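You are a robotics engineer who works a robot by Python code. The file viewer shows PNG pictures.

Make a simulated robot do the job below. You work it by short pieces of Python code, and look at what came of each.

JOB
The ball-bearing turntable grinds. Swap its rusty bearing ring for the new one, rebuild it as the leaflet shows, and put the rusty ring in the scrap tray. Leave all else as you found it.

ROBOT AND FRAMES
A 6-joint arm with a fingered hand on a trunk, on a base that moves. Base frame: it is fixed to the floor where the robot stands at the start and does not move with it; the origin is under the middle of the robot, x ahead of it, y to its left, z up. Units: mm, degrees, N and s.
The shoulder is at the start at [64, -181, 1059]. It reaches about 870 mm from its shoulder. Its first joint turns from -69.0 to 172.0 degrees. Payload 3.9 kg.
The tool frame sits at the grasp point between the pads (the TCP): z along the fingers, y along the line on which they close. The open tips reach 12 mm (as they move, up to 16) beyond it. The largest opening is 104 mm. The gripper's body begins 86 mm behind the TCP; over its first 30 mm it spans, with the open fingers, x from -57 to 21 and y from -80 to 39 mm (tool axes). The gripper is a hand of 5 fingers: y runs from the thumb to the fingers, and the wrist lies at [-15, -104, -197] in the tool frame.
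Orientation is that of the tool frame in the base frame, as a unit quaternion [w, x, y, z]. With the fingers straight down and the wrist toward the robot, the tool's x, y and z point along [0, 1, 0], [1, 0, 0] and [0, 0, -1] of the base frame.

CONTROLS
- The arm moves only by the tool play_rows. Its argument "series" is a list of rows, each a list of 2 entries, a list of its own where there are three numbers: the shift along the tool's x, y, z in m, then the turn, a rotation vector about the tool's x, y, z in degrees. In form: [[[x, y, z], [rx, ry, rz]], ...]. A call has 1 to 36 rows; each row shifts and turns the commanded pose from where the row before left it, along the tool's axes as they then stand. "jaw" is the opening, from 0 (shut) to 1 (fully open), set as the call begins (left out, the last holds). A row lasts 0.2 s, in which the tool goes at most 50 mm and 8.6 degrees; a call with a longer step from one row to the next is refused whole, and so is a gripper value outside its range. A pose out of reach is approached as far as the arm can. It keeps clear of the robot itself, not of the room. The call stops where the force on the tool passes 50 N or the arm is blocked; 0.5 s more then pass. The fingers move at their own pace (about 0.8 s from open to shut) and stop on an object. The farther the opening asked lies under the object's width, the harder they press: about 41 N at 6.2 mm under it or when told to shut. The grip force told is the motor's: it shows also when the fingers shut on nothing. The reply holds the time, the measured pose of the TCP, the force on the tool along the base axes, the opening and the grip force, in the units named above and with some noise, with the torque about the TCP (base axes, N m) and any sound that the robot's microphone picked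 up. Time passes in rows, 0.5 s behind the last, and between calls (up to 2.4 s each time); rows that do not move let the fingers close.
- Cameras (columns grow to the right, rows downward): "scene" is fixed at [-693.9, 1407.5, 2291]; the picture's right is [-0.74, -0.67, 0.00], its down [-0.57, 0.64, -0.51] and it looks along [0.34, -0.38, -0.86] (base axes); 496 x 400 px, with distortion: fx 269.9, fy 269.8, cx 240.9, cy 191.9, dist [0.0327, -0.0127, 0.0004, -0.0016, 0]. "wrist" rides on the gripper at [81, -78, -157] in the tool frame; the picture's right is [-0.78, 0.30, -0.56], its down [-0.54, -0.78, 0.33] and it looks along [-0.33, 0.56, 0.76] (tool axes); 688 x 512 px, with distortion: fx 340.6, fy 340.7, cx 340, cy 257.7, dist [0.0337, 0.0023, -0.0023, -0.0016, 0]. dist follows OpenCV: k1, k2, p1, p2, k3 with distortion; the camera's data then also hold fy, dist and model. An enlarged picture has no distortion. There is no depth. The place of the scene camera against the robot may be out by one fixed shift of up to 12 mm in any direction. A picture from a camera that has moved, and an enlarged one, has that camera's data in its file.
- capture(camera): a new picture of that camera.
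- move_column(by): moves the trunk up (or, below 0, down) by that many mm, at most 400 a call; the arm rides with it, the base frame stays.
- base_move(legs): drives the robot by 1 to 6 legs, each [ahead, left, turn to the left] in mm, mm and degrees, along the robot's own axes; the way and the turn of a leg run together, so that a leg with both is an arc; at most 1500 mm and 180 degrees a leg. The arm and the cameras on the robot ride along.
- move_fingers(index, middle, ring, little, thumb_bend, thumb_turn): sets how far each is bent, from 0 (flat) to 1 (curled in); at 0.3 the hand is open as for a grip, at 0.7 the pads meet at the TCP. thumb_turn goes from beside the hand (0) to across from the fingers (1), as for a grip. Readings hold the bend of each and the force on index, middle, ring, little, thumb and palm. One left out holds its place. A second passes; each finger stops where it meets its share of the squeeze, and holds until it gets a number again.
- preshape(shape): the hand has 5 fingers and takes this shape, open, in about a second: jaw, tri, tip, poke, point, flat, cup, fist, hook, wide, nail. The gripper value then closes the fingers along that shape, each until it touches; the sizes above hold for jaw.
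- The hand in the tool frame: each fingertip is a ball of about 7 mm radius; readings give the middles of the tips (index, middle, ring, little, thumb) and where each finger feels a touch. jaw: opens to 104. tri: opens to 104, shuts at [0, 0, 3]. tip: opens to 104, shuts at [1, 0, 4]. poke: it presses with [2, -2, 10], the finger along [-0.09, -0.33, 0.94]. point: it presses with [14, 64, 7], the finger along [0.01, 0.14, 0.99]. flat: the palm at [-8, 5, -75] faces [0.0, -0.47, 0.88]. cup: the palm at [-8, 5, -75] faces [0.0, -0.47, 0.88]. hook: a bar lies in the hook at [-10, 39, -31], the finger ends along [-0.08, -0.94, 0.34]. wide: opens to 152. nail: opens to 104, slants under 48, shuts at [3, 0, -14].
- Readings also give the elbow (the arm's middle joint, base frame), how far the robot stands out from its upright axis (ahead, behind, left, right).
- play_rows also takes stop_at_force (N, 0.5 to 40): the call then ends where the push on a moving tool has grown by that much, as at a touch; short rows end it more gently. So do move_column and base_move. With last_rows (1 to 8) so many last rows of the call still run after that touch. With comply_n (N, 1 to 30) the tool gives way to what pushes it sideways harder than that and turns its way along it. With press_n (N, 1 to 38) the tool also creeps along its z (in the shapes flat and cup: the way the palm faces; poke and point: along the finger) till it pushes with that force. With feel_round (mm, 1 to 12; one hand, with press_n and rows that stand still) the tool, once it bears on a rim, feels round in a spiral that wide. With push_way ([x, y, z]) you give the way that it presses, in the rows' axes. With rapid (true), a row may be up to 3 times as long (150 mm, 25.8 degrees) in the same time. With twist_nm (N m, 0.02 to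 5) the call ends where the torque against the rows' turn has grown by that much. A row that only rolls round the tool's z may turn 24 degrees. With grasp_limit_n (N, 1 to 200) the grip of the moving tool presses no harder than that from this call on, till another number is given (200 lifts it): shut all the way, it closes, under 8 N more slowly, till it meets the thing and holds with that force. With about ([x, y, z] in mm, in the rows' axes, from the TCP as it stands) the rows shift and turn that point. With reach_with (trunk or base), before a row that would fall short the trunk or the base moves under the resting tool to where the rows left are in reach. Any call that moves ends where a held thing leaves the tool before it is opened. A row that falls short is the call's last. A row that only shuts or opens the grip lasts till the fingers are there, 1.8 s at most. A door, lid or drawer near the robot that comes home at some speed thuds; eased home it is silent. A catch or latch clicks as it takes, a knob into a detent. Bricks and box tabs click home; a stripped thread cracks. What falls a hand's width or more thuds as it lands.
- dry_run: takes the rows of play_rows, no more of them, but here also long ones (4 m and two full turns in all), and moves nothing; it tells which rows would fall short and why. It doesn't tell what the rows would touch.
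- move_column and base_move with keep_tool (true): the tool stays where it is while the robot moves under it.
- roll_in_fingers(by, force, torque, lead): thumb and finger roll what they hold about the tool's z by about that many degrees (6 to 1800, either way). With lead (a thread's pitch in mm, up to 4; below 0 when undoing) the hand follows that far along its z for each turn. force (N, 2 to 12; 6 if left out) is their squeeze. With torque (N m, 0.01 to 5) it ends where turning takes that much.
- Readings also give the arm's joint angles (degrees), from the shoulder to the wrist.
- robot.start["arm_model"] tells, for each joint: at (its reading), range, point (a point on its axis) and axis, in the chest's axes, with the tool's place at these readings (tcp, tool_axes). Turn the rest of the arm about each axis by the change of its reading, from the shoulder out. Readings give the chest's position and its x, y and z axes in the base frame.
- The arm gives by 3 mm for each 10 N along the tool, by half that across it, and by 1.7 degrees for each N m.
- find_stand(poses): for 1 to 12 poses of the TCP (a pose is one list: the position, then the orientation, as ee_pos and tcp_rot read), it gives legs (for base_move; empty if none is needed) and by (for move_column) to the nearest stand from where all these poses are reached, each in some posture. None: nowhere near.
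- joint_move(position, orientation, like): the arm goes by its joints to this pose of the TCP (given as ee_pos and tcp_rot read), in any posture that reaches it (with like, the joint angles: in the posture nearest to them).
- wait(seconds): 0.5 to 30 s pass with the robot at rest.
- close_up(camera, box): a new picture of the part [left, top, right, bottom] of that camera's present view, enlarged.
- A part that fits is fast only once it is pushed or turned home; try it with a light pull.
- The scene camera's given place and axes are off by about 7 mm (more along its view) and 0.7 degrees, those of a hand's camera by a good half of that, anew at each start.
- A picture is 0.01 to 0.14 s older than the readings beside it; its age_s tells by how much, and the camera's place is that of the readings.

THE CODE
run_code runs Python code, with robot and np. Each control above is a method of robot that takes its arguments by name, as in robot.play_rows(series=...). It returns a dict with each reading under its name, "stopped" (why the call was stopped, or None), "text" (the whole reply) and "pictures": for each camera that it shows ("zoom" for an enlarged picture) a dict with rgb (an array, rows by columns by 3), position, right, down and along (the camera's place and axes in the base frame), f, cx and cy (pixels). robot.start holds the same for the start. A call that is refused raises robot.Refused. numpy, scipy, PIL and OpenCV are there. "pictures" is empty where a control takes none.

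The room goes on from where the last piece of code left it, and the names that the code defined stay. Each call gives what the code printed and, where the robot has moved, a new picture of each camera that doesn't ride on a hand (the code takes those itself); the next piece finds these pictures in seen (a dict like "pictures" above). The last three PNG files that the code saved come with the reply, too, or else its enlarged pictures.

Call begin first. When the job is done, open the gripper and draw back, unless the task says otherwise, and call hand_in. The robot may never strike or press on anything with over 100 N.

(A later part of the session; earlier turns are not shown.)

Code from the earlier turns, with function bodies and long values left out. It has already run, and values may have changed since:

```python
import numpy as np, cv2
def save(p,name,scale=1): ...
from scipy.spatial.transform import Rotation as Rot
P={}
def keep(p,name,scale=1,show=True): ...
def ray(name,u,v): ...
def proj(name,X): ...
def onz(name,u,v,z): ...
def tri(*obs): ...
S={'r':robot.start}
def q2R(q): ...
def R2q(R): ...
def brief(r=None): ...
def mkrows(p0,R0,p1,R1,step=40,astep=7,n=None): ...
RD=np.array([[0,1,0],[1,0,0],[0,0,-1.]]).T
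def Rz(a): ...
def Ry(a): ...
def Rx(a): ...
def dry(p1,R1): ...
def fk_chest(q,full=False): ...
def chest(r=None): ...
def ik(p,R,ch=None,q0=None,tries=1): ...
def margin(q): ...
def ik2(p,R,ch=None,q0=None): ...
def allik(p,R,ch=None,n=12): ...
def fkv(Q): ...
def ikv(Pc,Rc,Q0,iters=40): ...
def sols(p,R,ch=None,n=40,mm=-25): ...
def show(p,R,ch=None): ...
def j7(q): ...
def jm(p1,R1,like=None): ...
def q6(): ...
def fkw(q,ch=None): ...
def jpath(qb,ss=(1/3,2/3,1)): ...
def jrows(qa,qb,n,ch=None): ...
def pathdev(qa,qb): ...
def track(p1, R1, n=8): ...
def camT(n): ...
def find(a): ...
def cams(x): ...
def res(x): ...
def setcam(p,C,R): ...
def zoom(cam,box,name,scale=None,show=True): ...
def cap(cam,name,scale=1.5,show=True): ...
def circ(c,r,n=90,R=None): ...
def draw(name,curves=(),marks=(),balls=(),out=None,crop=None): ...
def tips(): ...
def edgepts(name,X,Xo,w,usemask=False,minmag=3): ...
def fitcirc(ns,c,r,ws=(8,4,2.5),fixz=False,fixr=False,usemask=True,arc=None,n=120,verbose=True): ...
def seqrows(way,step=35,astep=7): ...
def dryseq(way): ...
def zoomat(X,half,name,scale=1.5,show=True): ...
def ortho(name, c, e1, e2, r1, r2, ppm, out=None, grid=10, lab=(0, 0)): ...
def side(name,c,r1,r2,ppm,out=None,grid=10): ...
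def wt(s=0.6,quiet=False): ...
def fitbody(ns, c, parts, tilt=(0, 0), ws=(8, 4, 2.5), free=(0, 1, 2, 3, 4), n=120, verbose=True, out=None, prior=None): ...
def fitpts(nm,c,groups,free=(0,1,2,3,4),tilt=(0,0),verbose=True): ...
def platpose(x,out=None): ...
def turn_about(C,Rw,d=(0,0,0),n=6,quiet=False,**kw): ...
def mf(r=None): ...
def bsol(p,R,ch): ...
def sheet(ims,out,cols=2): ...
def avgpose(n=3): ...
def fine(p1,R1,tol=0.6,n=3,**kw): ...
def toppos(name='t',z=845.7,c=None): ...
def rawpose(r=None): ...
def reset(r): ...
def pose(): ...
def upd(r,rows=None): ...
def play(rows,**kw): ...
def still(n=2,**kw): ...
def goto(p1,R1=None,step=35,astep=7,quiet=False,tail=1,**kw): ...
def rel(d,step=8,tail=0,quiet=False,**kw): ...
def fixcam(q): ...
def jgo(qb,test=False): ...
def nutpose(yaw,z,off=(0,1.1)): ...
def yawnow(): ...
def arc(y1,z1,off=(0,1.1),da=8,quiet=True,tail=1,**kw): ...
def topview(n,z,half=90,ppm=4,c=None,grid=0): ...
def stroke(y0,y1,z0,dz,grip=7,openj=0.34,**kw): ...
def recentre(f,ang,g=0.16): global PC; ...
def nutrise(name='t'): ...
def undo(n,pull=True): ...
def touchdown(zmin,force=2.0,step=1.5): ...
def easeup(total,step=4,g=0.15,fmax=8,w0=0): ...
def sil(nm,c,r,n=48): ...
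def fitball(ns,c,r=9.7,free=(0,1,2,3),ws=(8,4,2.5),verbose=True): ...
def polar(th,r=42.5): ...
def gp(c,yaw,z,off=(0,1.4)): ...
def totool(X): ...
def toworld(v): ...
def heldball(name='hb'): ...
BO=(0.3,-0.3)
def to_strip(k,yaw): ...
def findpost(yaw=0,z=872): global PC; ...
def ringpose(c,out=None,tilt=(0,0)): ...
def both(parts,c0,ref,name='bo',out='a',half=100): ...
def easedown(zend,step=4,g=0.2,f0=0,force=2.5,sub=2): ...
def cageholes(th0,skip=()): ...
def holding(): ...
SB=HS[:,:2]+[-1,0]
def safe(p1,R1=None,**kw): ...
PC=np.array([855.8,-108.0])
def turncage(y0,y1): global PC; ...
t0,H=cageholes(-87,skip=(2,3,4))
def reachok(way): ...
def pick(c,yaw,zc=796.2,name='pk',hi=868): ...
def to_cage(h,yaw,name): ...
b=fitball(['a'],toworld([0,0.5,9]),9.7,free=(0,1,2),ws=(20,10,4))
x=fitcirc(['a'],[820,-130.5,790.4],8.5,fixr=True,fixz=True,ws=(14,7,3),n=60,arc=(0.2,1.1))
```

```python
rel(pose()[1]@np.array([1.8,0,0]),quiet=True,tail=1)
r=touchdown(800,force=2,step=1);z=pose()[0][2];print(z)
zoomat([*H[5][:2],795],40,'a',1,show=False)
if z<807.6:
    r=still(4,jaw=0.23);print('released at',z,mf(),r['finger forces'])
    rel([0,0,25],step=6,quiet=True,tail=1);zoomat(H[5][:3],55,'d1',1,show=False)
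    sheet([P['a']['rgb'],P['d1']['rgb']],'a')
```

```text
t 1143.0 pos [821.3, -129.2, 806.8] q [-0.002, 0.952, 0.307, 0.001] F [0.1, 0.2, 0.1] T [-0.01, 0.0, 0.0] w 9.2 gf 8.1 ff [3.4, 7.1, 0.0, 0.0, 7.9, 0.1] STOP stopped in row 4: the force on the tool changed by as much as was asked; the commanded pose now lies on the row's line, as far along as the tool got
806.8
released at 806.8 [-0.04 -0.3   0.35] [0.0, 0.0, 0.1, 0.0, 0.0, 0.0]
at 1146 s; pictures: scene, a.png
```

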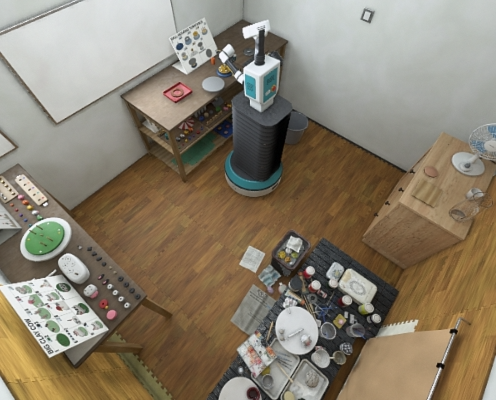

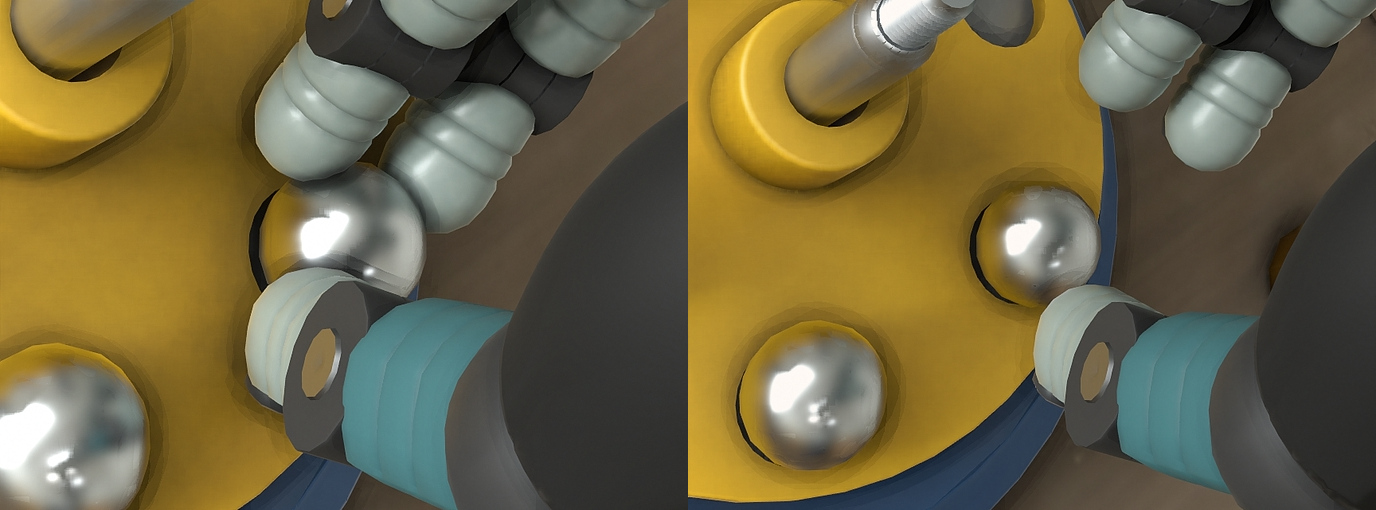

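```python
def pick(c,yaw,zc=796.2,name='pk',hi=868):
    p=pose()[0]
    if p[2]<hi-15: goto([p[0],p[1],hi-5],step=20,quiet=True,tail=0)
    still(1,jaw=0.25);reachok([gp(c,yaw,hi,BO),gp(c,yaw,zc+3,BO)])
    safe(*gp(c,yaw,hi,BO),quiet=True,tail=0);safe(*gp(c,yaw,zc+24,BO),step=12,quiet=True,tail=2)
    b=np.array([c[0],c[1],zc])
    for attempt in range(3):
        zoomat(b[:3],45,name,1,show=False);b=fitball([name],b[:3],9.7,free=(0,1),ws=(26,12,5),verbose=False);print('ball',b[:2],b[:2]-c[:2])
        if np.linalg.norm(b[:2]-c[:2])>5: raise RuntimeError('ball not where expected')
        r=goto(*gp(b,yaw,zc+11.5,(0,0.3)),step=4,quiet=True,tail=0,stop_at_force=2)
        if r['stopped']: raise RuntimeError('early touch')
        r=touchdown(zc+3,force=2,step=1);z=pose()[0][2]
        if z>zc+10.5: raise RuntimeError('high touch')
        zoomat([c[0],c[1],zc],40,'pq',1,show=False);v=totool(fitball(['pq'],toworld([0,0,7.1]),9.7,free=(0,1),ws=(18,8,4),verbose=False));print('in tool',v)
        rel(pose()[1]@np.array([np.clip(v[0],-1.5,1.5),np.clip(v[1],-1,1)*0.5,0.0]),quiet=True,tail=1)
        r=still(7,jaw=0.0,grasp_limit_n=5.5);print('grip',z,r['grip_width'],r['touch'],mf())
        r=rel([0,0,3],step=2,tail=3,quiet=True);v0=totool(heldball('h0'));still(10);v1=totool(heldball('h1'));r=S['r']
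        print('   up',r['grip_width'],r['finger forces'],r['touch'],v0,v1)
        if holding() and min(r['finger forces'][:2])>1.2 and r['finger forces'][4]>3.5 and np.mean([r['touch'][i][2] for i in (0,1,4)])<5.4: return b
        print('   regrip');touchdown(zc+3,force=1.5,step=1);still(4,jaw=0.25);rel([0,0,16],quiet=True,tail=2)
    raise RuntimeError('poor grip')
rel([0,0,45],step=15,quiet=True);safe([830,-200,885],Rz(-10)@RD,quiet=True)
r=upd(robot.base_move(legs=[[0,-70,0]]));print(r['robot x, y, heading'])
t0,H=cageholes(-90,skip=(2,3,4,5))
reachok([gp(H[0],0,868,BO),gp(H[0],0,800,BO),gp(H[0],0,868,BO),gp(H[1],58,868,BO),gp(H[1],58,800,BO)])
pick(SB[4],-3,zc=778.1,name='pk1')
sheet([P[n]['rgb'] for n in ('ch','pq','h0','h1')],'b')
```

```text
[243.2, 85.1, 0.3]
turn -90.0 [ -89.69  -29.43   30.     90.    150.   -150.  ] [43.65 41.85 42.5  42.5  42.5  42.5 ]
ball [ 794.05 -465.75] [-0.25 -0.59]
t 1161.4 pos [794.1, -467.0, 785.5] q [0.001, 0.725, 0.689, -0.001] F [-0.8, 0.2, -0.9] T [-0.02, -0.05, 0.01] w 24.9 gf 0.0 ff [0.0, 0.6, 0.0, 0.1, 0.0, 0.0] STOP stopped in row 7: the force on the tool changed by as much as was asked; the commanded pose now lies on the row's line, as far along as the tool got
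in tool [ 1.66 -1.22  7.1 ]
grip 785.5 13.0 [[4.4, 9.6, 5.0], [-6.7, 9.8, 5.4], None, None, [-0.6, -9.3, 5.2]] [ 0.15 -0.22  1.99]
   up 10.7 [2.5, 2.8, 0.0, 0.0, 4.9, 0.1] [[5.4, 9.7, 4.6], [-6.7, 9.5, 5.3], None, None, [-1.0, -8.1, 4.9]] [0.04 0.38 7.99] [0.16 0.11 8.05]
at 1168 s; pictures: scene, b.png
```

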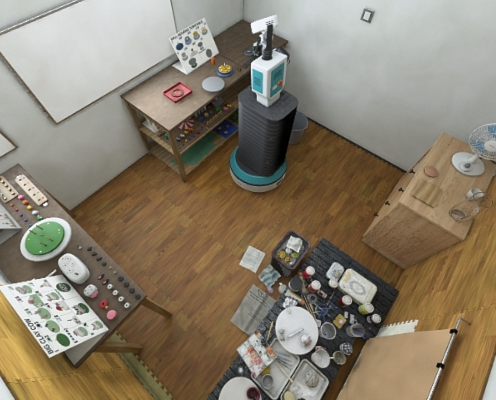

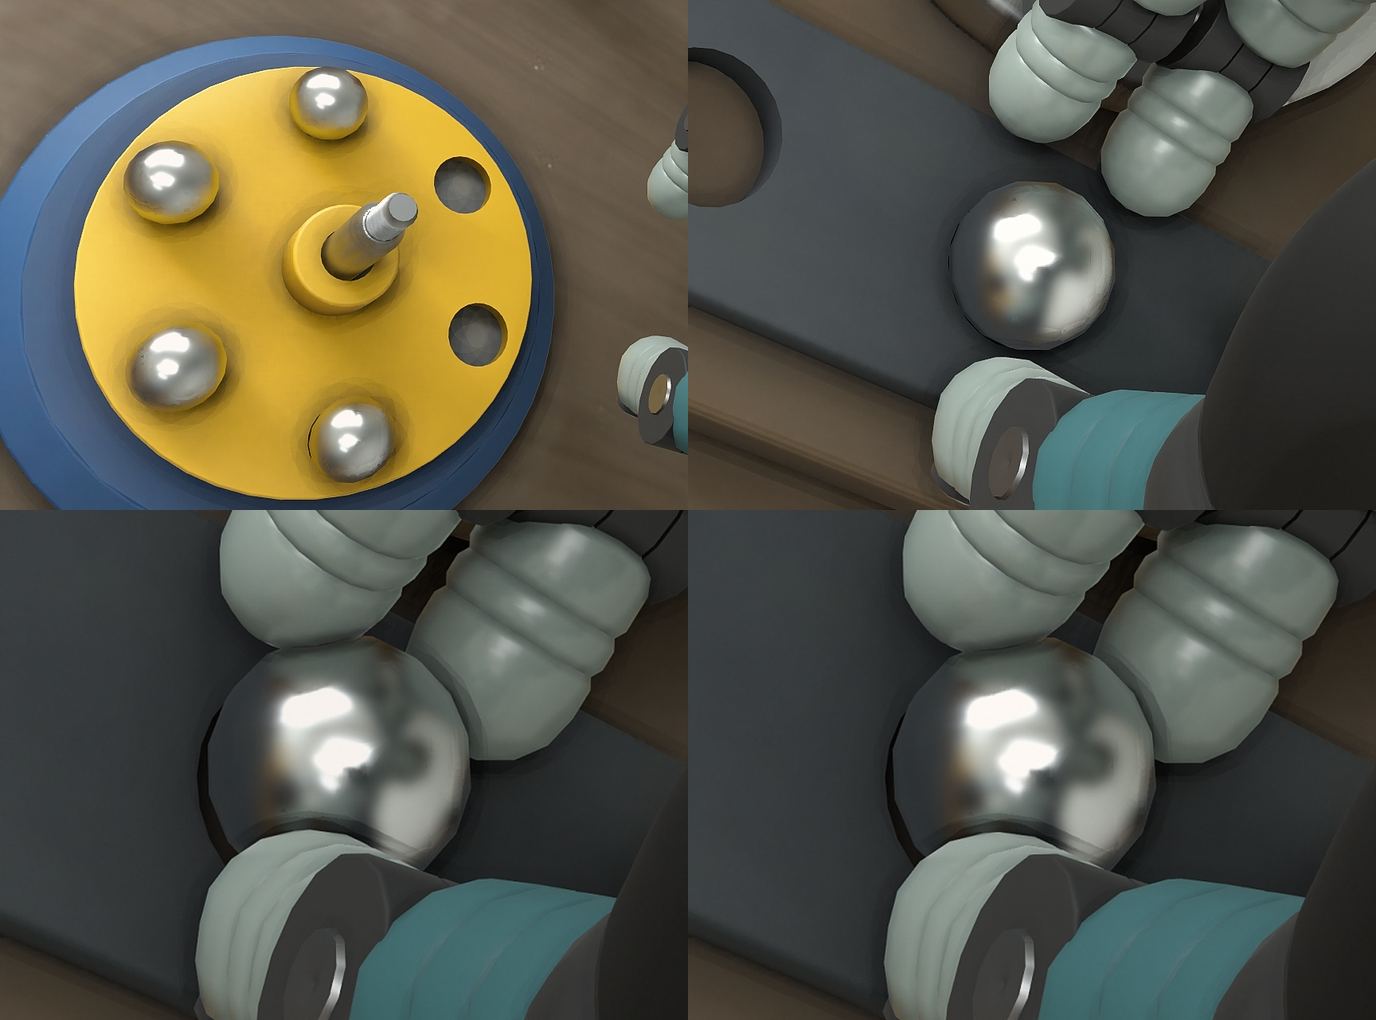

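```python
to_cage(H[1]+[0.5,0,0,0],58,'d1')
pick(SB[5],-12,zc=778.1,name='pk1')
to_cage(H[0]+[0.5,0.5,0,0],0,'d2')
rel([0,0,45],step=15,quiet=True)
ns=[]
for p1,yaw in (([862,-180,880],0),([850,-145,880],40),([850,-145,880],-15)):
    safe(p1,Rz(yaw)@RD,quiet=True,tail=2);n=f'v{yaw}';zoomat([*PC,800],90,n,1,show=False);ns.append(n)
B=np.array([fitball(ns,[*polar(-90+60*k),796.2],9.7,free=(0,1,2),ws=(12,6,3)) for k in range(6)])
cg=fitbody(ns,[*PC,790.3],[(55.5,0,-1.1,0)],ws=(8,4,2.5))
sheet([P[n]['rgb'] for n in ns]+[P['d2']['rgb']],'a')
```

```text
hole [-0.36 -0.25] [2.1, 3.9, 0.1, 0.0, 5.0, 0.1]
t 1178.6 pos [894.5, -129.0, 805.3] q [-0.003, 0.275, 0.961, 0.001] F [0.1, -0.6, -0.2] T [0.01, 0.0, 0.02] w 11.1 gf 5.4 ff [2.6, 3.9, 0.0, 0.0, 5.5, 0.0] STOP stopped in row 8: the force on the tool changed by as much as was asked; the commanded pose now lies on the row's line, as far along as the tool got
released at 805.3 [0.11 0.1  0.14] [0.0, 0.0, 0.0, 0.0, 0.1, 0.0]
ball [ 795.05 -508.87] [-1.16 -1.8 ]
t 1191.4 pos [795.0, -508.5, 786.8] q [0.001, 0.775, 0.631, -0.001] F [0.6, -0.5, 1.5] T [-0.02, -0.01, 0.01] w 25.1 gf 0.1 ff [0.0, 1.1, 0.0, 0.0, 0.1, 0.1] STOP stopped in row 8: the force on the tool changed by as much as was asked; the commanded pose now lies on the row's line, as far along as the tool got
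in tool [0.5 0.4 7.1]
grip 786.8 12.0 [[5.7, 11.6, 7.0], [-5.9, 10.0, 4.6], None, None, [1.2, -9.0, 5.5]] [ 0.46 -0.05  1.49]
   up 11.9 [2.1, 3.2, 0.0, 0.0, 4.9, 0.1] [[5.2, 10.1, 4.8], [-6.2, 10.6, 5.0], None, None, [-0.8, -7.9, 5.1]] [-0.02  0.64  7.75] [-0.01  0.64  7.74]
hole [ 0.99 -0.  ] [1.9, 2.8, 0.0, 0.1, 4.5, 0.0]
t 1208.5 pos [860.3, -151.8, 806.5] q [-0.001, 0.708, 0.706, -0.001] F [0.0, -0.9, -0.9] T [-0.01, -0.02, -0.03] w 11.5 gf 6.0 ff [1.8, 2.8, 0.1, 0.1, 4.2, 0.0] STOP stopped in row 4: the force on the tool changed by as much as was asked; the commanded pose now lies on the row's line, as far along as the tool got
released at 806.5 [-0.08 -0.06 -0.1 ] [0.1, 0.1, 0.0, 0.1, 0.0, 0.0]
[ 860.84 -154.06  792.28    9.7 ] n 99 med 0.72
[ 894.97 -128.32  794.76    9.7 ] n 131 med 0.86
[892.21 -85.88 793.42   9.7 ] n 114 med 0.97
[853.17 -66.5  799.44   9.7 ] n 85 med 0.99
[818.73 -89.38 794.06   9.7 ] n 93 med 1.14
[ 819.74 -131.88  799.51    9.7 ] n 98 med 0.7
[ 856.71 -110.95  789.09    2.56    0.11] n 146 med 0.59
at 1218 s; pictures: scene, a.png
```

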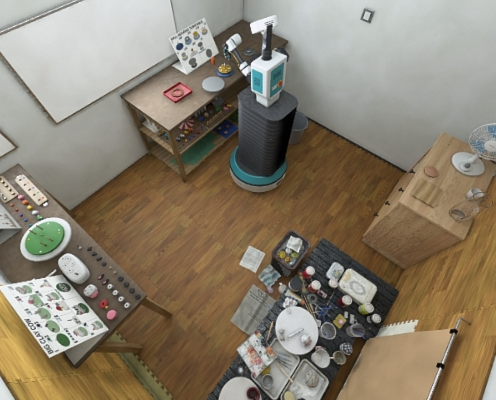

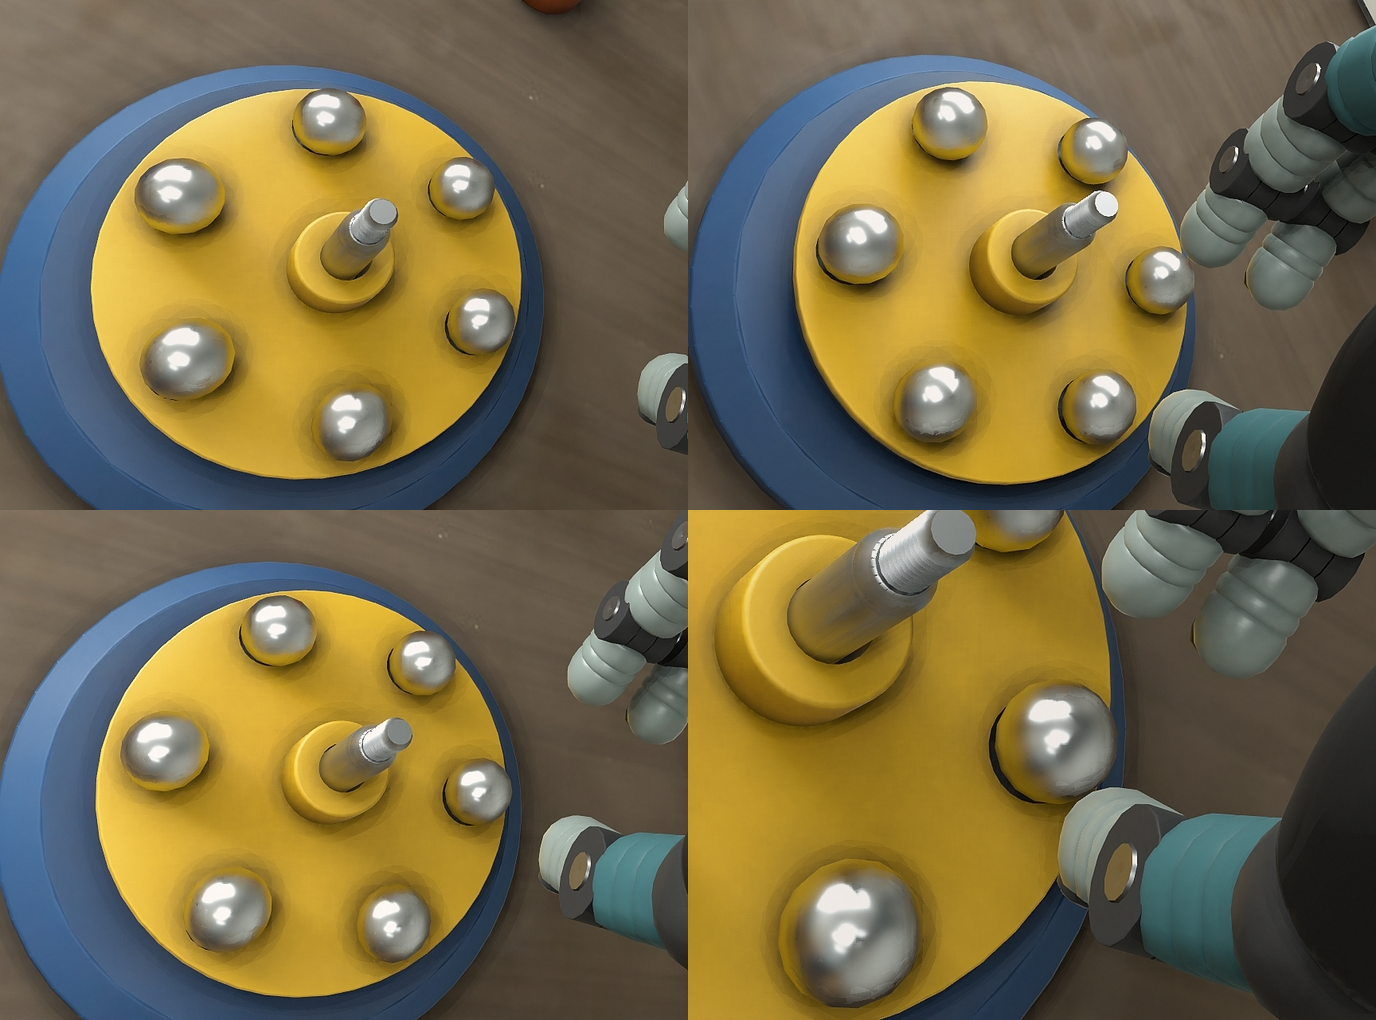

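```python
still(2,jaw=0.53)
safe([850,-300,880],Rz(-15)@RD,quiet=True)
r=upd(robot.base_move(legs=[[0,-30,0]]));print(r['robot x, y, heading'])
RACEP=np.array([883,-461.5])
reachok([gp(RACEP,-25,860),gp(RACEP,-25,788)])
safe(*gp(RACEP,-25,860,(0,0.8)),quiet=True);safe(*gp(RACEP,-25,815,(0,0.8)),step=12,quiet=True,tail=2)
zoomat([*RACEP,785],70,'rc',1.5,show=False)
RACE=[(6.6,0,-1.1,1.1),(21.7,-14.2,0.3,1.1),(21.7,-1.8,-1.1,-0.3),(57.5,-15.3,-1.1,-0.1),(57.5,-24,0.7,1.1)]
x=fitbody(['rc'],[*RACEP,793],RACE,ws=(20,10,5,3),free=(0,1,2),out='a');print(totool(x))
x=fitbody(['rc'],[*x[:2],793],RACE[:1],ws=(10,5,3),free=(0,1))
r=goto(*gp(x,-25,797,(0,0.3)),step=5,quiet=True,tail=0,stop_at_force=2)
r=touchdown(787,force=1.5,step=1);print(pose()[0],r.get('touch'))
```

```text
[243.9, 53.3, 0.3]
[ 879.76 -461.78  792.26    0.      0.  ] n 252 med 0.24
[-1.96 -2.13 22.69]
[ 879.6  -461.29  793.      0.      0.  ] n 120 med 0.25
t 1228.5 pos [880.0, -463.1, 790.5] q [0.0, 0.843, 0.538, -0.001] F [0.3, -0.2, 0.8] T [-0.02, -0.04, 0.04] w 54.8 gf 0.0 ff [0.0, 0.9, 0.1, 0.0, 0.1, 0.0] STOP stopped in row 10: the force on the tool changed by as much as was asked; the commanded pose now lies on the row's line, as far along as the tool got
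[ 880.  -463.1  790.5] [None, [-10.4, 33.8, 11.4], None, None, None]
at 1228 s; pictures: scene, a.png
```

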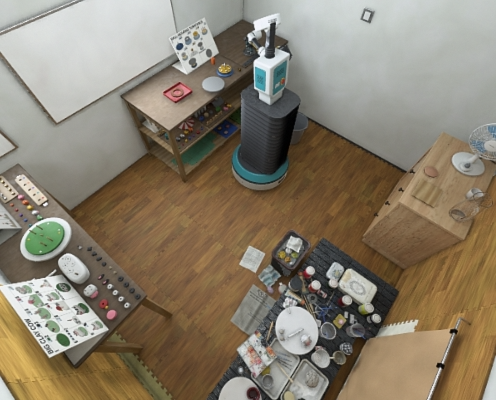

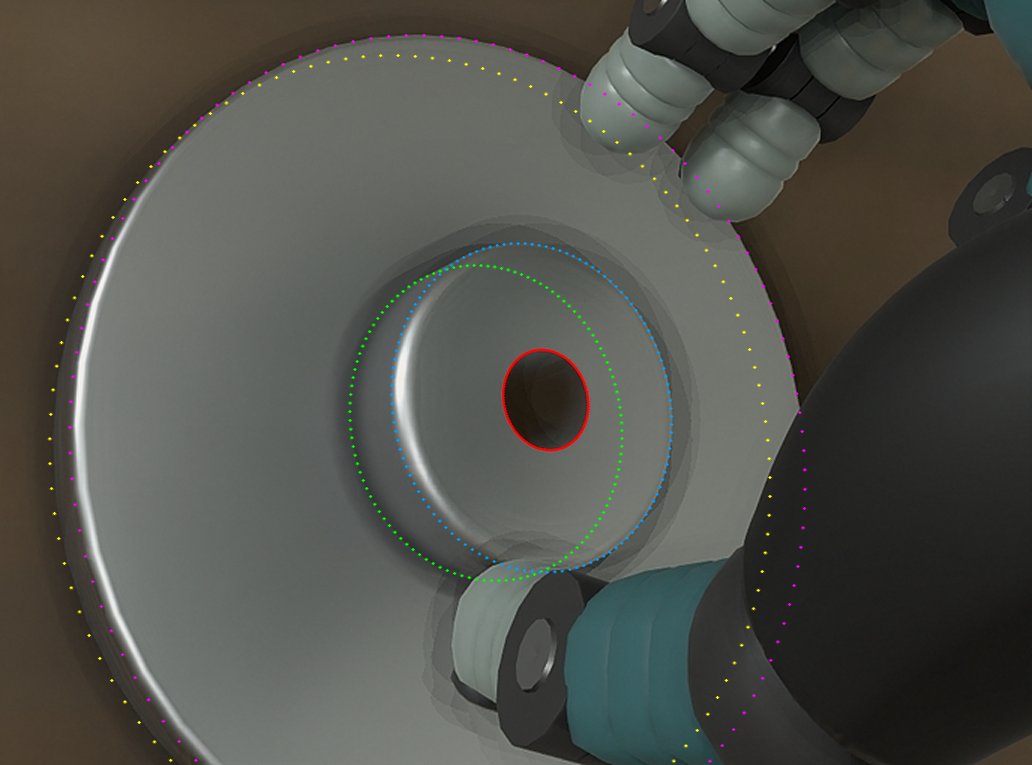

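```python
rel([0,0,1.3],quiet=True,tail=1)
r=still(7,jaw=0.2,grasp_limit_n=7);r=still(4,jaw=0.2,grasp_limit_n=18);print(r['grip_width'],r['touch'],r['finger forces'],mf())
r=rel([0,0,12],step=3,quiet=True,tail=3);print(r['touch'],r['finger forces'],mf(),r['ft_torque'])
rel([0,0,85],step=15,quiet=True)
PC=np.array([855.8,-108.8])
safe(*gp(PC,15,888,(0,0.3)),step=20,astep=4,quiet=True,tail=0);safe(*gp(PC,15,876,(0,0.3)),step=5,quiet=True,tail=3)
BASE=(774.6,[(65.35,0,0.2,1.1),(55.5,15.5,0.75,1.1)])
x,b,R=both(RACE,toworld([0,0.3,-1]),BASE);print(totool(x),'mouth',x[:3]-24.4*R[:,2],pose()[0],mf())
```

```text
34.5 [[8.5, 19.1, 4.5], [-6.8, 20.6, 4.1], None, None, [0.5, -21.4, 2.7]] [8.4, 8.2, 0.0, 0.0, 16.2, 0.1] [-0.37 -0.3  -0.14]
[[7.9, 20.1, 4.1], [-6.7, 19.8, 4.6], None, None, [0.7, -20.5, 2.6]] [8.3, 8.1, 0.0, 0.0, 15.7, 0.1] [-0.01  0.03 -3.5 ] [0.0, 0.02, 0.0]
[ 854.8  -108.43  874.2    -0.36   -1.15] n 258 med 0.26
[ 855.14 -108.09  774.6     0.      0.  ] n 80 med 0.59
[ 0.81 -0.87  1.75] mouth [ 855.3  -108.59  849.8 ] [ 855.85 -108.99  875.95] [ 0.16 -0.07 -3.96]
at 1241 s; pictures: scene, a.png
```

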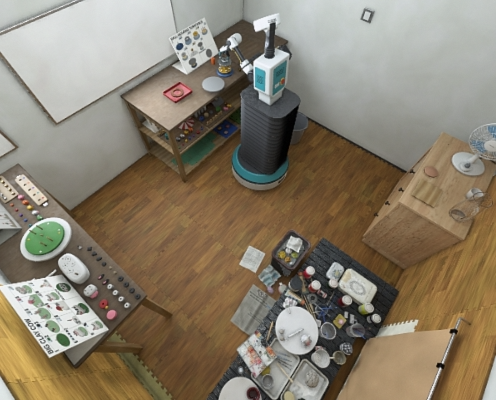

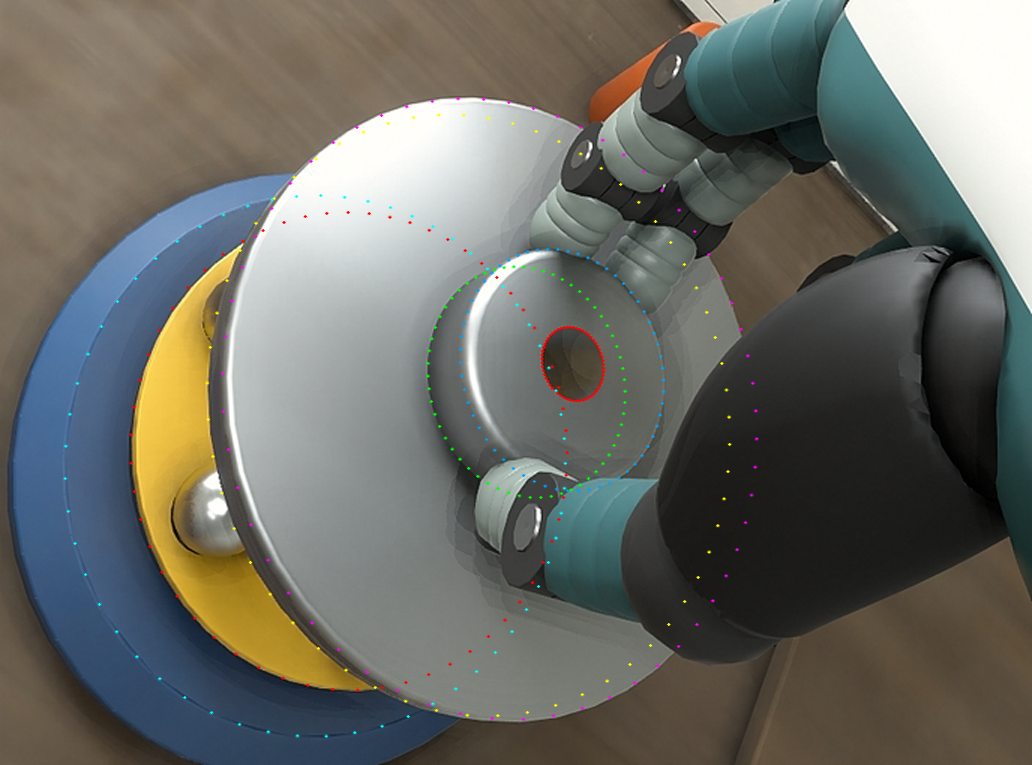

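```python
rel([0.1,0.3,0],quiet=True,tail=3)
ok=easedown(862,step=7,f0=-3.7,force=3)
if ok:
    for k in range(4):
        ok=easedown(846,step=4,f0=-3.7,force=3,sub=1.5)
        if ok: break
if ok:
    ok=easedown(837,step=5,f0=-3.7,force=3)
zoomat([*PC,830],70,'a');
```

```text
[ 856.5  -108.49  868.98] [ 0.28  0.08 -3.68] [0.01, -0.01, 0.01] 
[ 856.27 -108.13  862.43] [-0.03  0.07 -3.82] [-0.05, 0.02, -0.03] 
[ 856.27 -108.13  862.  ] [-0.21 -0.28 -3.35] [0.02, -0.02, 0.0] 
[ 856.28 -108.32  857.86] [ 0.19  0.4  -3.1 ] [-0.01, -0.01, 0.0] 
[ 856.03 -108.18  853.58] [ 0.11  0.11 -3.5 ] [0.0, 0.04, -0.04] 
[ 856.06 -108.14  849.57] [ 0.27 -0.58 -3.19] [-0.02, 0.0, -0.01] 
[ 856.19 -108.13  846.02] [ 1.34 -0.9  -2.91] [0.0, 0.0, 0.0] 
[ 856.45 -108.22  840.9 ] [-0.23 -0.36 -3.83] [0.01, -0.01, 0.0] 
[ 856.45 -108.01  837.27] [ 0.98 -0.07 -3.29] [0.02, 0.03, 0.05]
at 1258 s; pictures: scene, a.png
```

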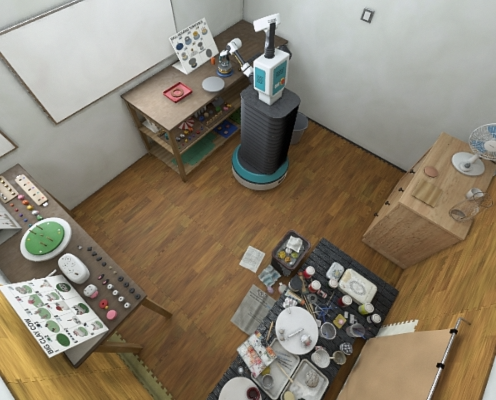

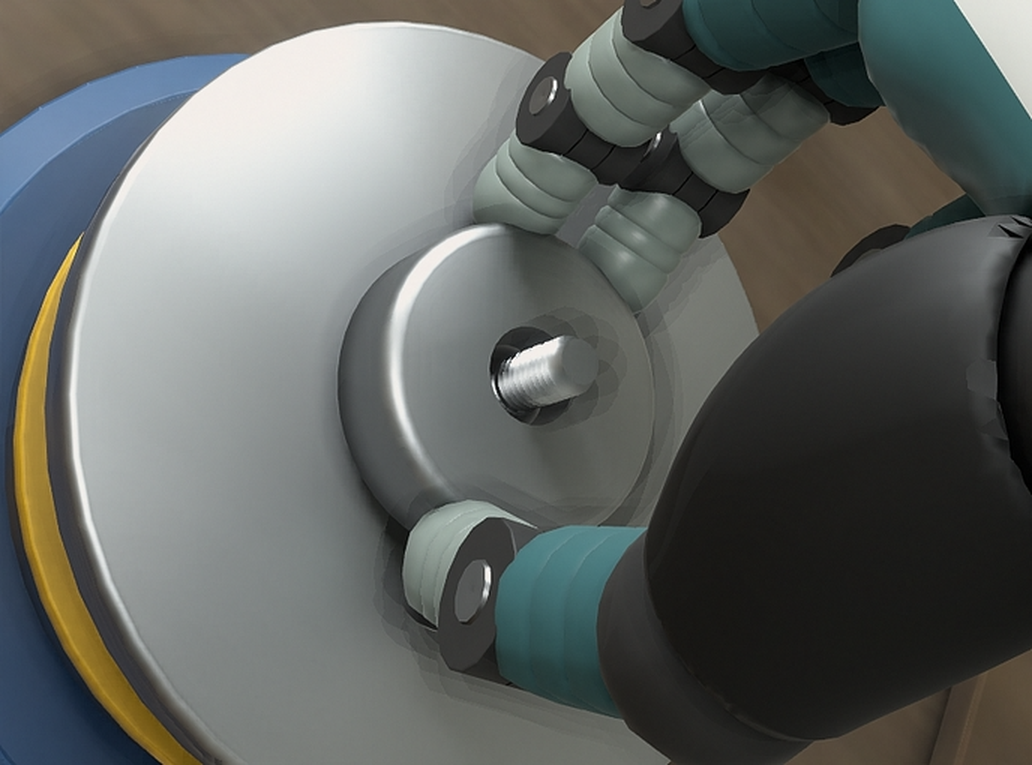

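```python
r=touchdown(826,force=3.5,step=1);r=still(3);print(pose()[0],mf(),r['ft_torque'])
r=still(4,jaw=0.53);print(mf())
rel([0,0,40],step=8,quiet=True)
PC=np.array([855.5,-108.2]);cs=[];ns=[]
for yaw in (-15,20,55):
    safe([*PC,872],Rz(yaw)@RD,quiet=True,tail=2);cs.append(toppos(f't{yaw}',z=845.8));zoomat([*PC,830],45,f'w{yaw}',1,show=False);ns.append(f'w{yaw}')
print(cs);x=fitcirc(['t-15','t20','t55'],[*np.mean(cs,0),845.7],2.96,fixr=True,ws=(10,4),n=40)
bo=fitcirc(ns,[*x[:2],831],6.6,ws=(10,5,3),arc=(-0.3,1.1),fixr=True);print('post tip over hub',x[2]-bo[2],'(was 14.9)')
PC=np.mean(cs,0)
sheet([P[n]['rgb'] for n in ('w-15','w55','u-30','u50')],'a')
```

```text
t 1260.3 pos [856.6, -107.5, 831.3] q [0.002, 0.607, 0.794, -0.001] F [0.5, -0.1, -2.8] T [-0.01, 0.07, -0.03] w 32.9 gf 17.7 ff [8.8, 8.0, 0.0, 0.0, 16.6, 0.1] STOP stopped in row 11: the force on the tool changed by as much as was asked; the commanded pose now lies on the row's line, as far along as the tool got
[ 856.6 -107.5  831.3] [ 0.27 -0.44 -2.34] [-0.01, 0.04, -0.01]
[ 0.09 -0.21 -0.42]
[array([ 855.44, -107.86]), array([ 855.5 , -107.94]), array([ 856.15, -108.62])]
[ 855.48 -107.92  845.75    2.96] n 87 med 0.53
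[ 854.92 -107.54  830.94    6.6 ] n 172 med 0.31
post tip over hub 14.805218816713364 (was 14.9)
at 1269 s; pictures: scene, a.png
```

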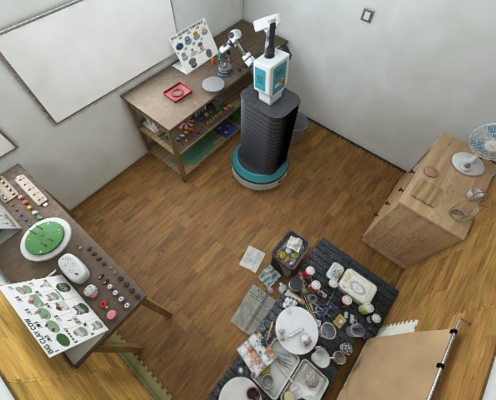

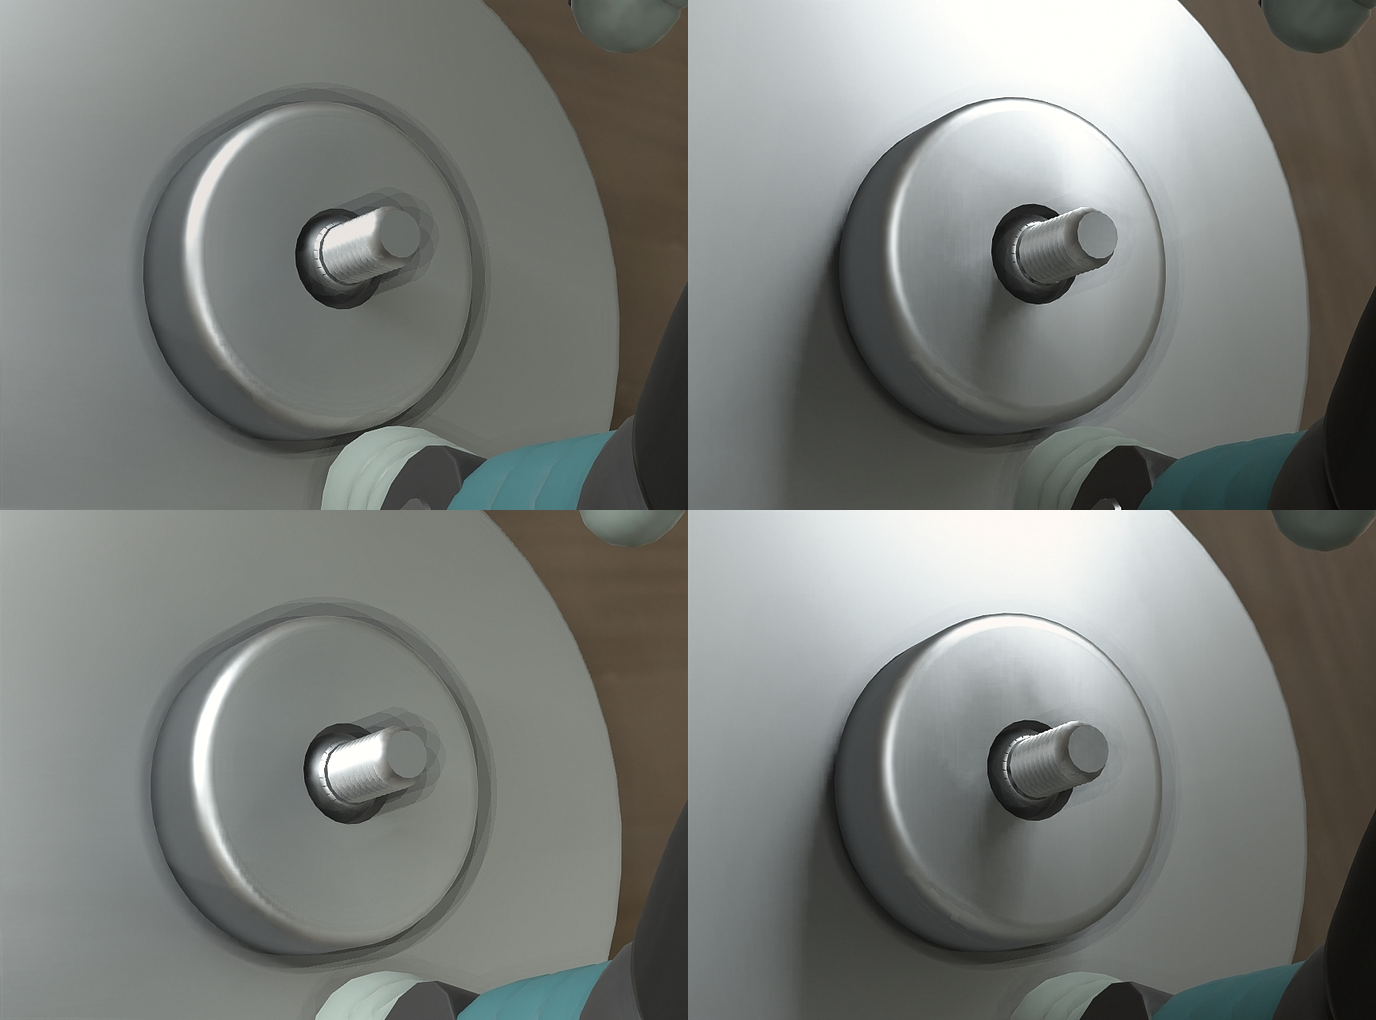

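```python
safe([800,-230,885],RD,quiet=True)
r=upd(robot.base_move(legs=[[-15,75,0]]));print(r['robot x, y, heading'])
still(2,jaw=0.37)
cs=[]
for yaw in (55,-45,10): cs.append(findpost(yaw))
PC=np.mean(cs,0);print(PC)
reachok([nutpose(62,850),nutpose(10,845),nutpose(-50,843)])
NUTP=np.array([774,-212.])
safe(*gp(NUTP,10,870),quiet=True);safe(*gp(NUTP,10,795),step=15,quiet=True,tail=2)
zoomat([*NUTP,768],35,'nt',1.5,show=False)
x=fitcirc(['nt'],[*NUTP,771.5],4.35,ws=(40,20,8,4),fixr=True,fixz=True,n=40)
draw('nt',[circ(x[:3],4.35,24),circ(x[:3],14.3,36),circ(x[:3]-[0,0,12],14.5,36)],out='a');
```

```text
[233.8, 132.4, 0.3]
post [ 856.71 -109.11] [ 1.01 -0.97]
post [ 856.79 -107.82] [1.09 0.32]
post [ 856.49 -107.35] [0.79 0.79]
[ 856.66 -108.09]
[ 774.35 -211.7   771.5     4.35] n 40 med 0.22
at 1285 s; pictures: scene, a.png
```

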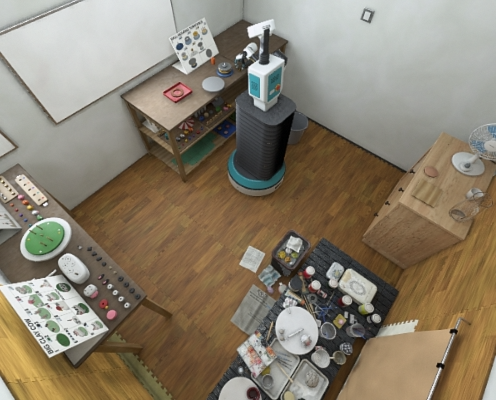

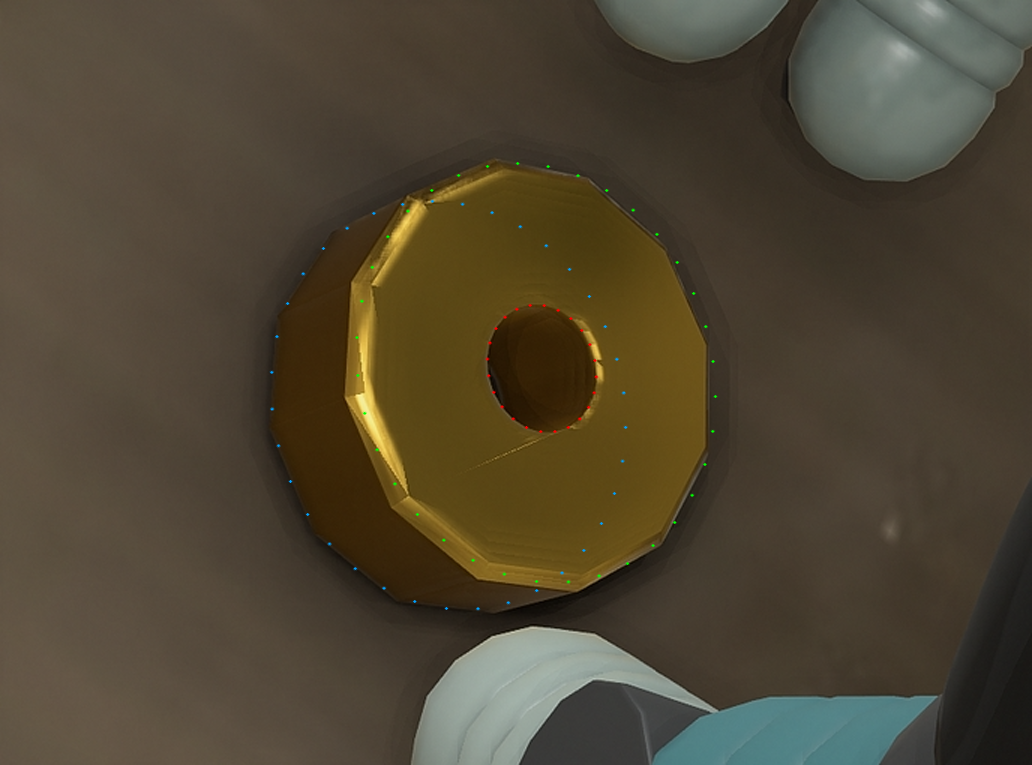

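```python
r=goto(*gp(x,10,777,(0,0.3)),step=5,quiet=True,tail=0,stop_at_force=2)
r=touchdown(766,force=1.5,step=1);print(pose()[0],r.get('touch'))
rel([0,0,0.5],quiet=True,tail=1)
r=still(7,jaw=0.15,grasp_limit_n=7);print(r['grip_width'],r['touch'],r['finger forces'],mf())
r=rel([0,0,10],step=3,quiet=True,tail=3);print(r['touch'],r['finger forces'],mf())
rel([0,0,100],step=15,quiet=True)
safe(*gp(PC,50,884,(0,0.3)),step=20,astep=5,quiet=True,tail=3)
NUT=[(4.35,0,-1.1,1.1),(14.3,-0.8,-1.1,-0.2),(14.35,-11.8,0.45,1.1)]
def nutandpost(out='a',half=35):
    zoomat([*PC,pose()[0][2]-12],half,'np',1.5,show=False)
    x=fitbody(['np'],toworld([0,0,0.3]),NUT[:1],ws=(40,20,8),free=(0,1),verbose=False)
    x=fitbody(['np'],x[:3],NUT,ws=(14,7,4))
    R=Rot.from_rotvec(np.radians([x[3],x[4],0])).as_matrix()
    hb=fitbody(['np'],[*PC,831],[(6.6,0,0.0,1.1),(21.7,-14.2,0.3,1.1)],ws=(24,10,5),free=(0,1))
    draw('np',[circ(x[:3]+R[:,2]*h,r,36,R) for r,h,_,_ in NUT]+[circ(hb[:3],6.6,24),circ([*hb[:2],845.8],2.96,16),circ([*hb[:2],816.8],21.7,40)],out=out)
    print('nut in tool',totool(x),'mouth',x[:3]-12*R[:,2]);return x,R,hb
x,R,hb=nutandpost(half=45)
```

```text
t 1288.3 pos [774.3, -212.1, 772.3] q [-0.001, 0.643, 0.766, -0.002] F [0.4, 0.0, 0.0] T [-0.02, -0.05, 0.02] w 39.3 gf 0.0 ff [0.5, 0.0, 0.0, 0.0, 0.0, 0.0] STOP stopped in row 7: the force on the tool changed by as much as was asked; the commanded pose now lies on the row's line, as far along as the tool got
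[ 774.3 -212.1  772.3] [[13.4, 27.2, 12.0], None, None, None, None]
24.5 [[7.1, 13.5, 3.9], [-6.2, 14.9, 4.1], None, None, [-0.4, -14.0, 1.5]] [2.7, 2.8, 0.0, 0.1, 5.3, 0.1] [ 0.12 -0.23  0.15]
[[6.8, 13.6, 4.0], [-6.1, 15.1, 4.4], None, None, [-0.9, -13.4, 3.0]] [2.8, 2.7, 0.1, 0.1, 5.4, 0.1] [ 0.03 -0.07 -0.46]
[ 855.67 -107.35  883.36    0.33    1.03] n 202 med 0.26
[ 855.94 -107.81  831.      0.      0.  ] n 108 med 0.25
nut in tool [ 0.53 -0.39  0.47] mouth [ 855.46 -107.28  871.37]
at 1297 s; pictures: scene, a.png
```

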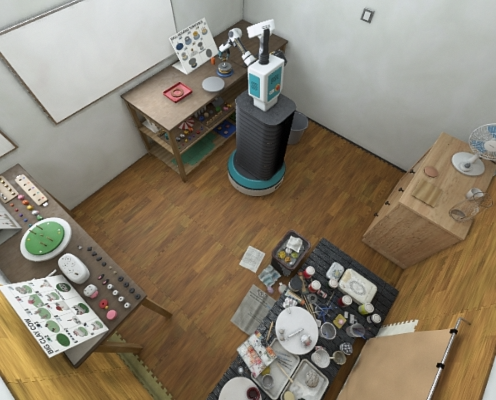

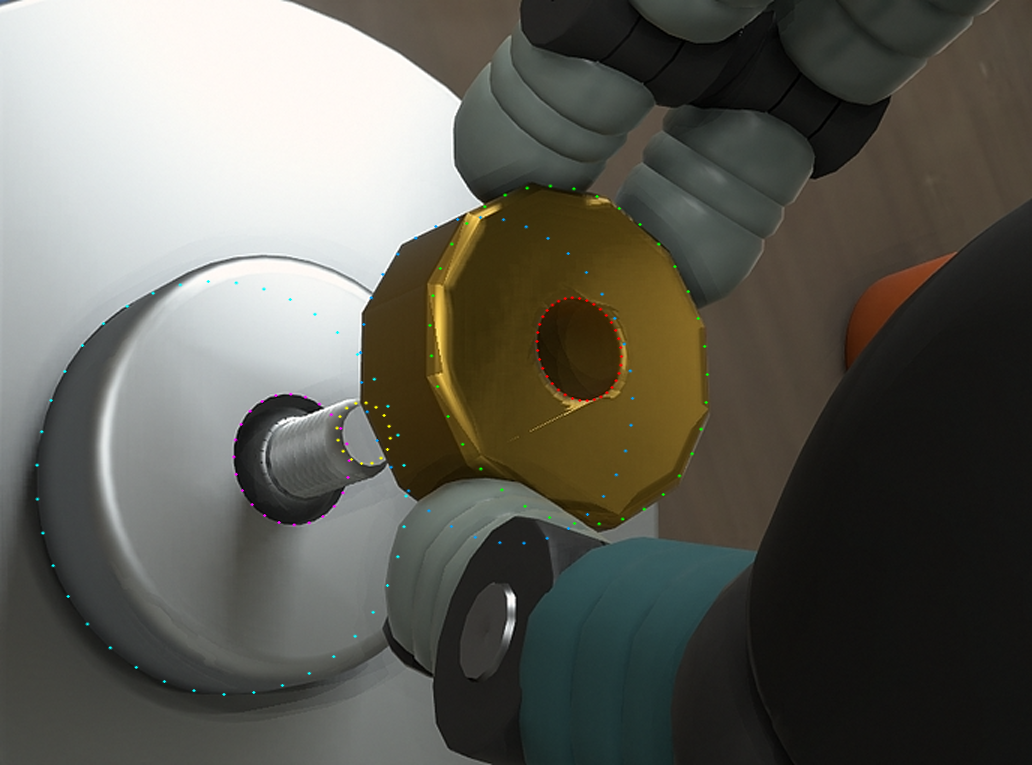

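```python
goto(pose()[0]+[0.9,-0.6,-22],step=5,quiet=True,tail=3)
zoomat([*PC,840],45,'np',1.5,show=False)
hb=fitbody(['np'],[*PC,831],[(21.7,-14.2,0.3,1.1),(21.7,-1.8,-0.3,0.15)],ws=(24,10,5),free=(0,1),out='a')
mouth=toworld([0.6,-0.5,12.5]);print(mouth,hb[:2]+[0.45,-0.1]-mouth[:2])
d=np.clip(hb[:2]+[0.45,-0.1]-mouth[:2],-0.8,0.8)
rel([d[0]*0.7,d[1]*0.7,0],quiet=True,tail=2)
ok=easedown(849,step=2.5,f0=-0.5,force=2,sub=1,g=0.3)
zoomat([*PC,848],35,'b');
```

```text
[ 855.67 -107.42  831.      0.      0.  ] n 57 med 0.29
[ 856.3  -107.78  849.7 ] [-0.18  0.26]
[ 856.93 -108.23  859.7 ] [ 0.1  -0.22 -0.75] [0.0, -0.01, -0.04] 
[ 857.19 -108.44  857.33] [ 0.04  0.26 -0.4 ] [0.01, 0.01, -0.03] 
[ 856.9  -108.43  854.82] [-0.43 -0.02 -0.46] [-0.01, 0.01, 0.0] 
[ 856.82 -108.48  852.72] [-1.55 -0.06 -0.18] [0.0, -0.01, -0.02] 
t 1307.2 pos [856.9, -108.9, 851.2] q [0.0, 0.345, 0.938, 0.0] F [-2.2, -0.4, -1.4] T [-0.02, 0.0, 0.02] w 24.6 gf 7.1 ff [2.7, 2.5, 0.0, 0.0, 6.2, 0.0] STOP stopped in row 3: the force on the tool changed by as much as was asked; the commanded pose now lies on the row's line, as far along as the tool got
[ 856.9 -108.9  851.2] [-2.18 -0.34 -1.08] [0.01, -0.01, -0.01] STOP
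at 1308 s; pictures: scene, a.png, b.png
```

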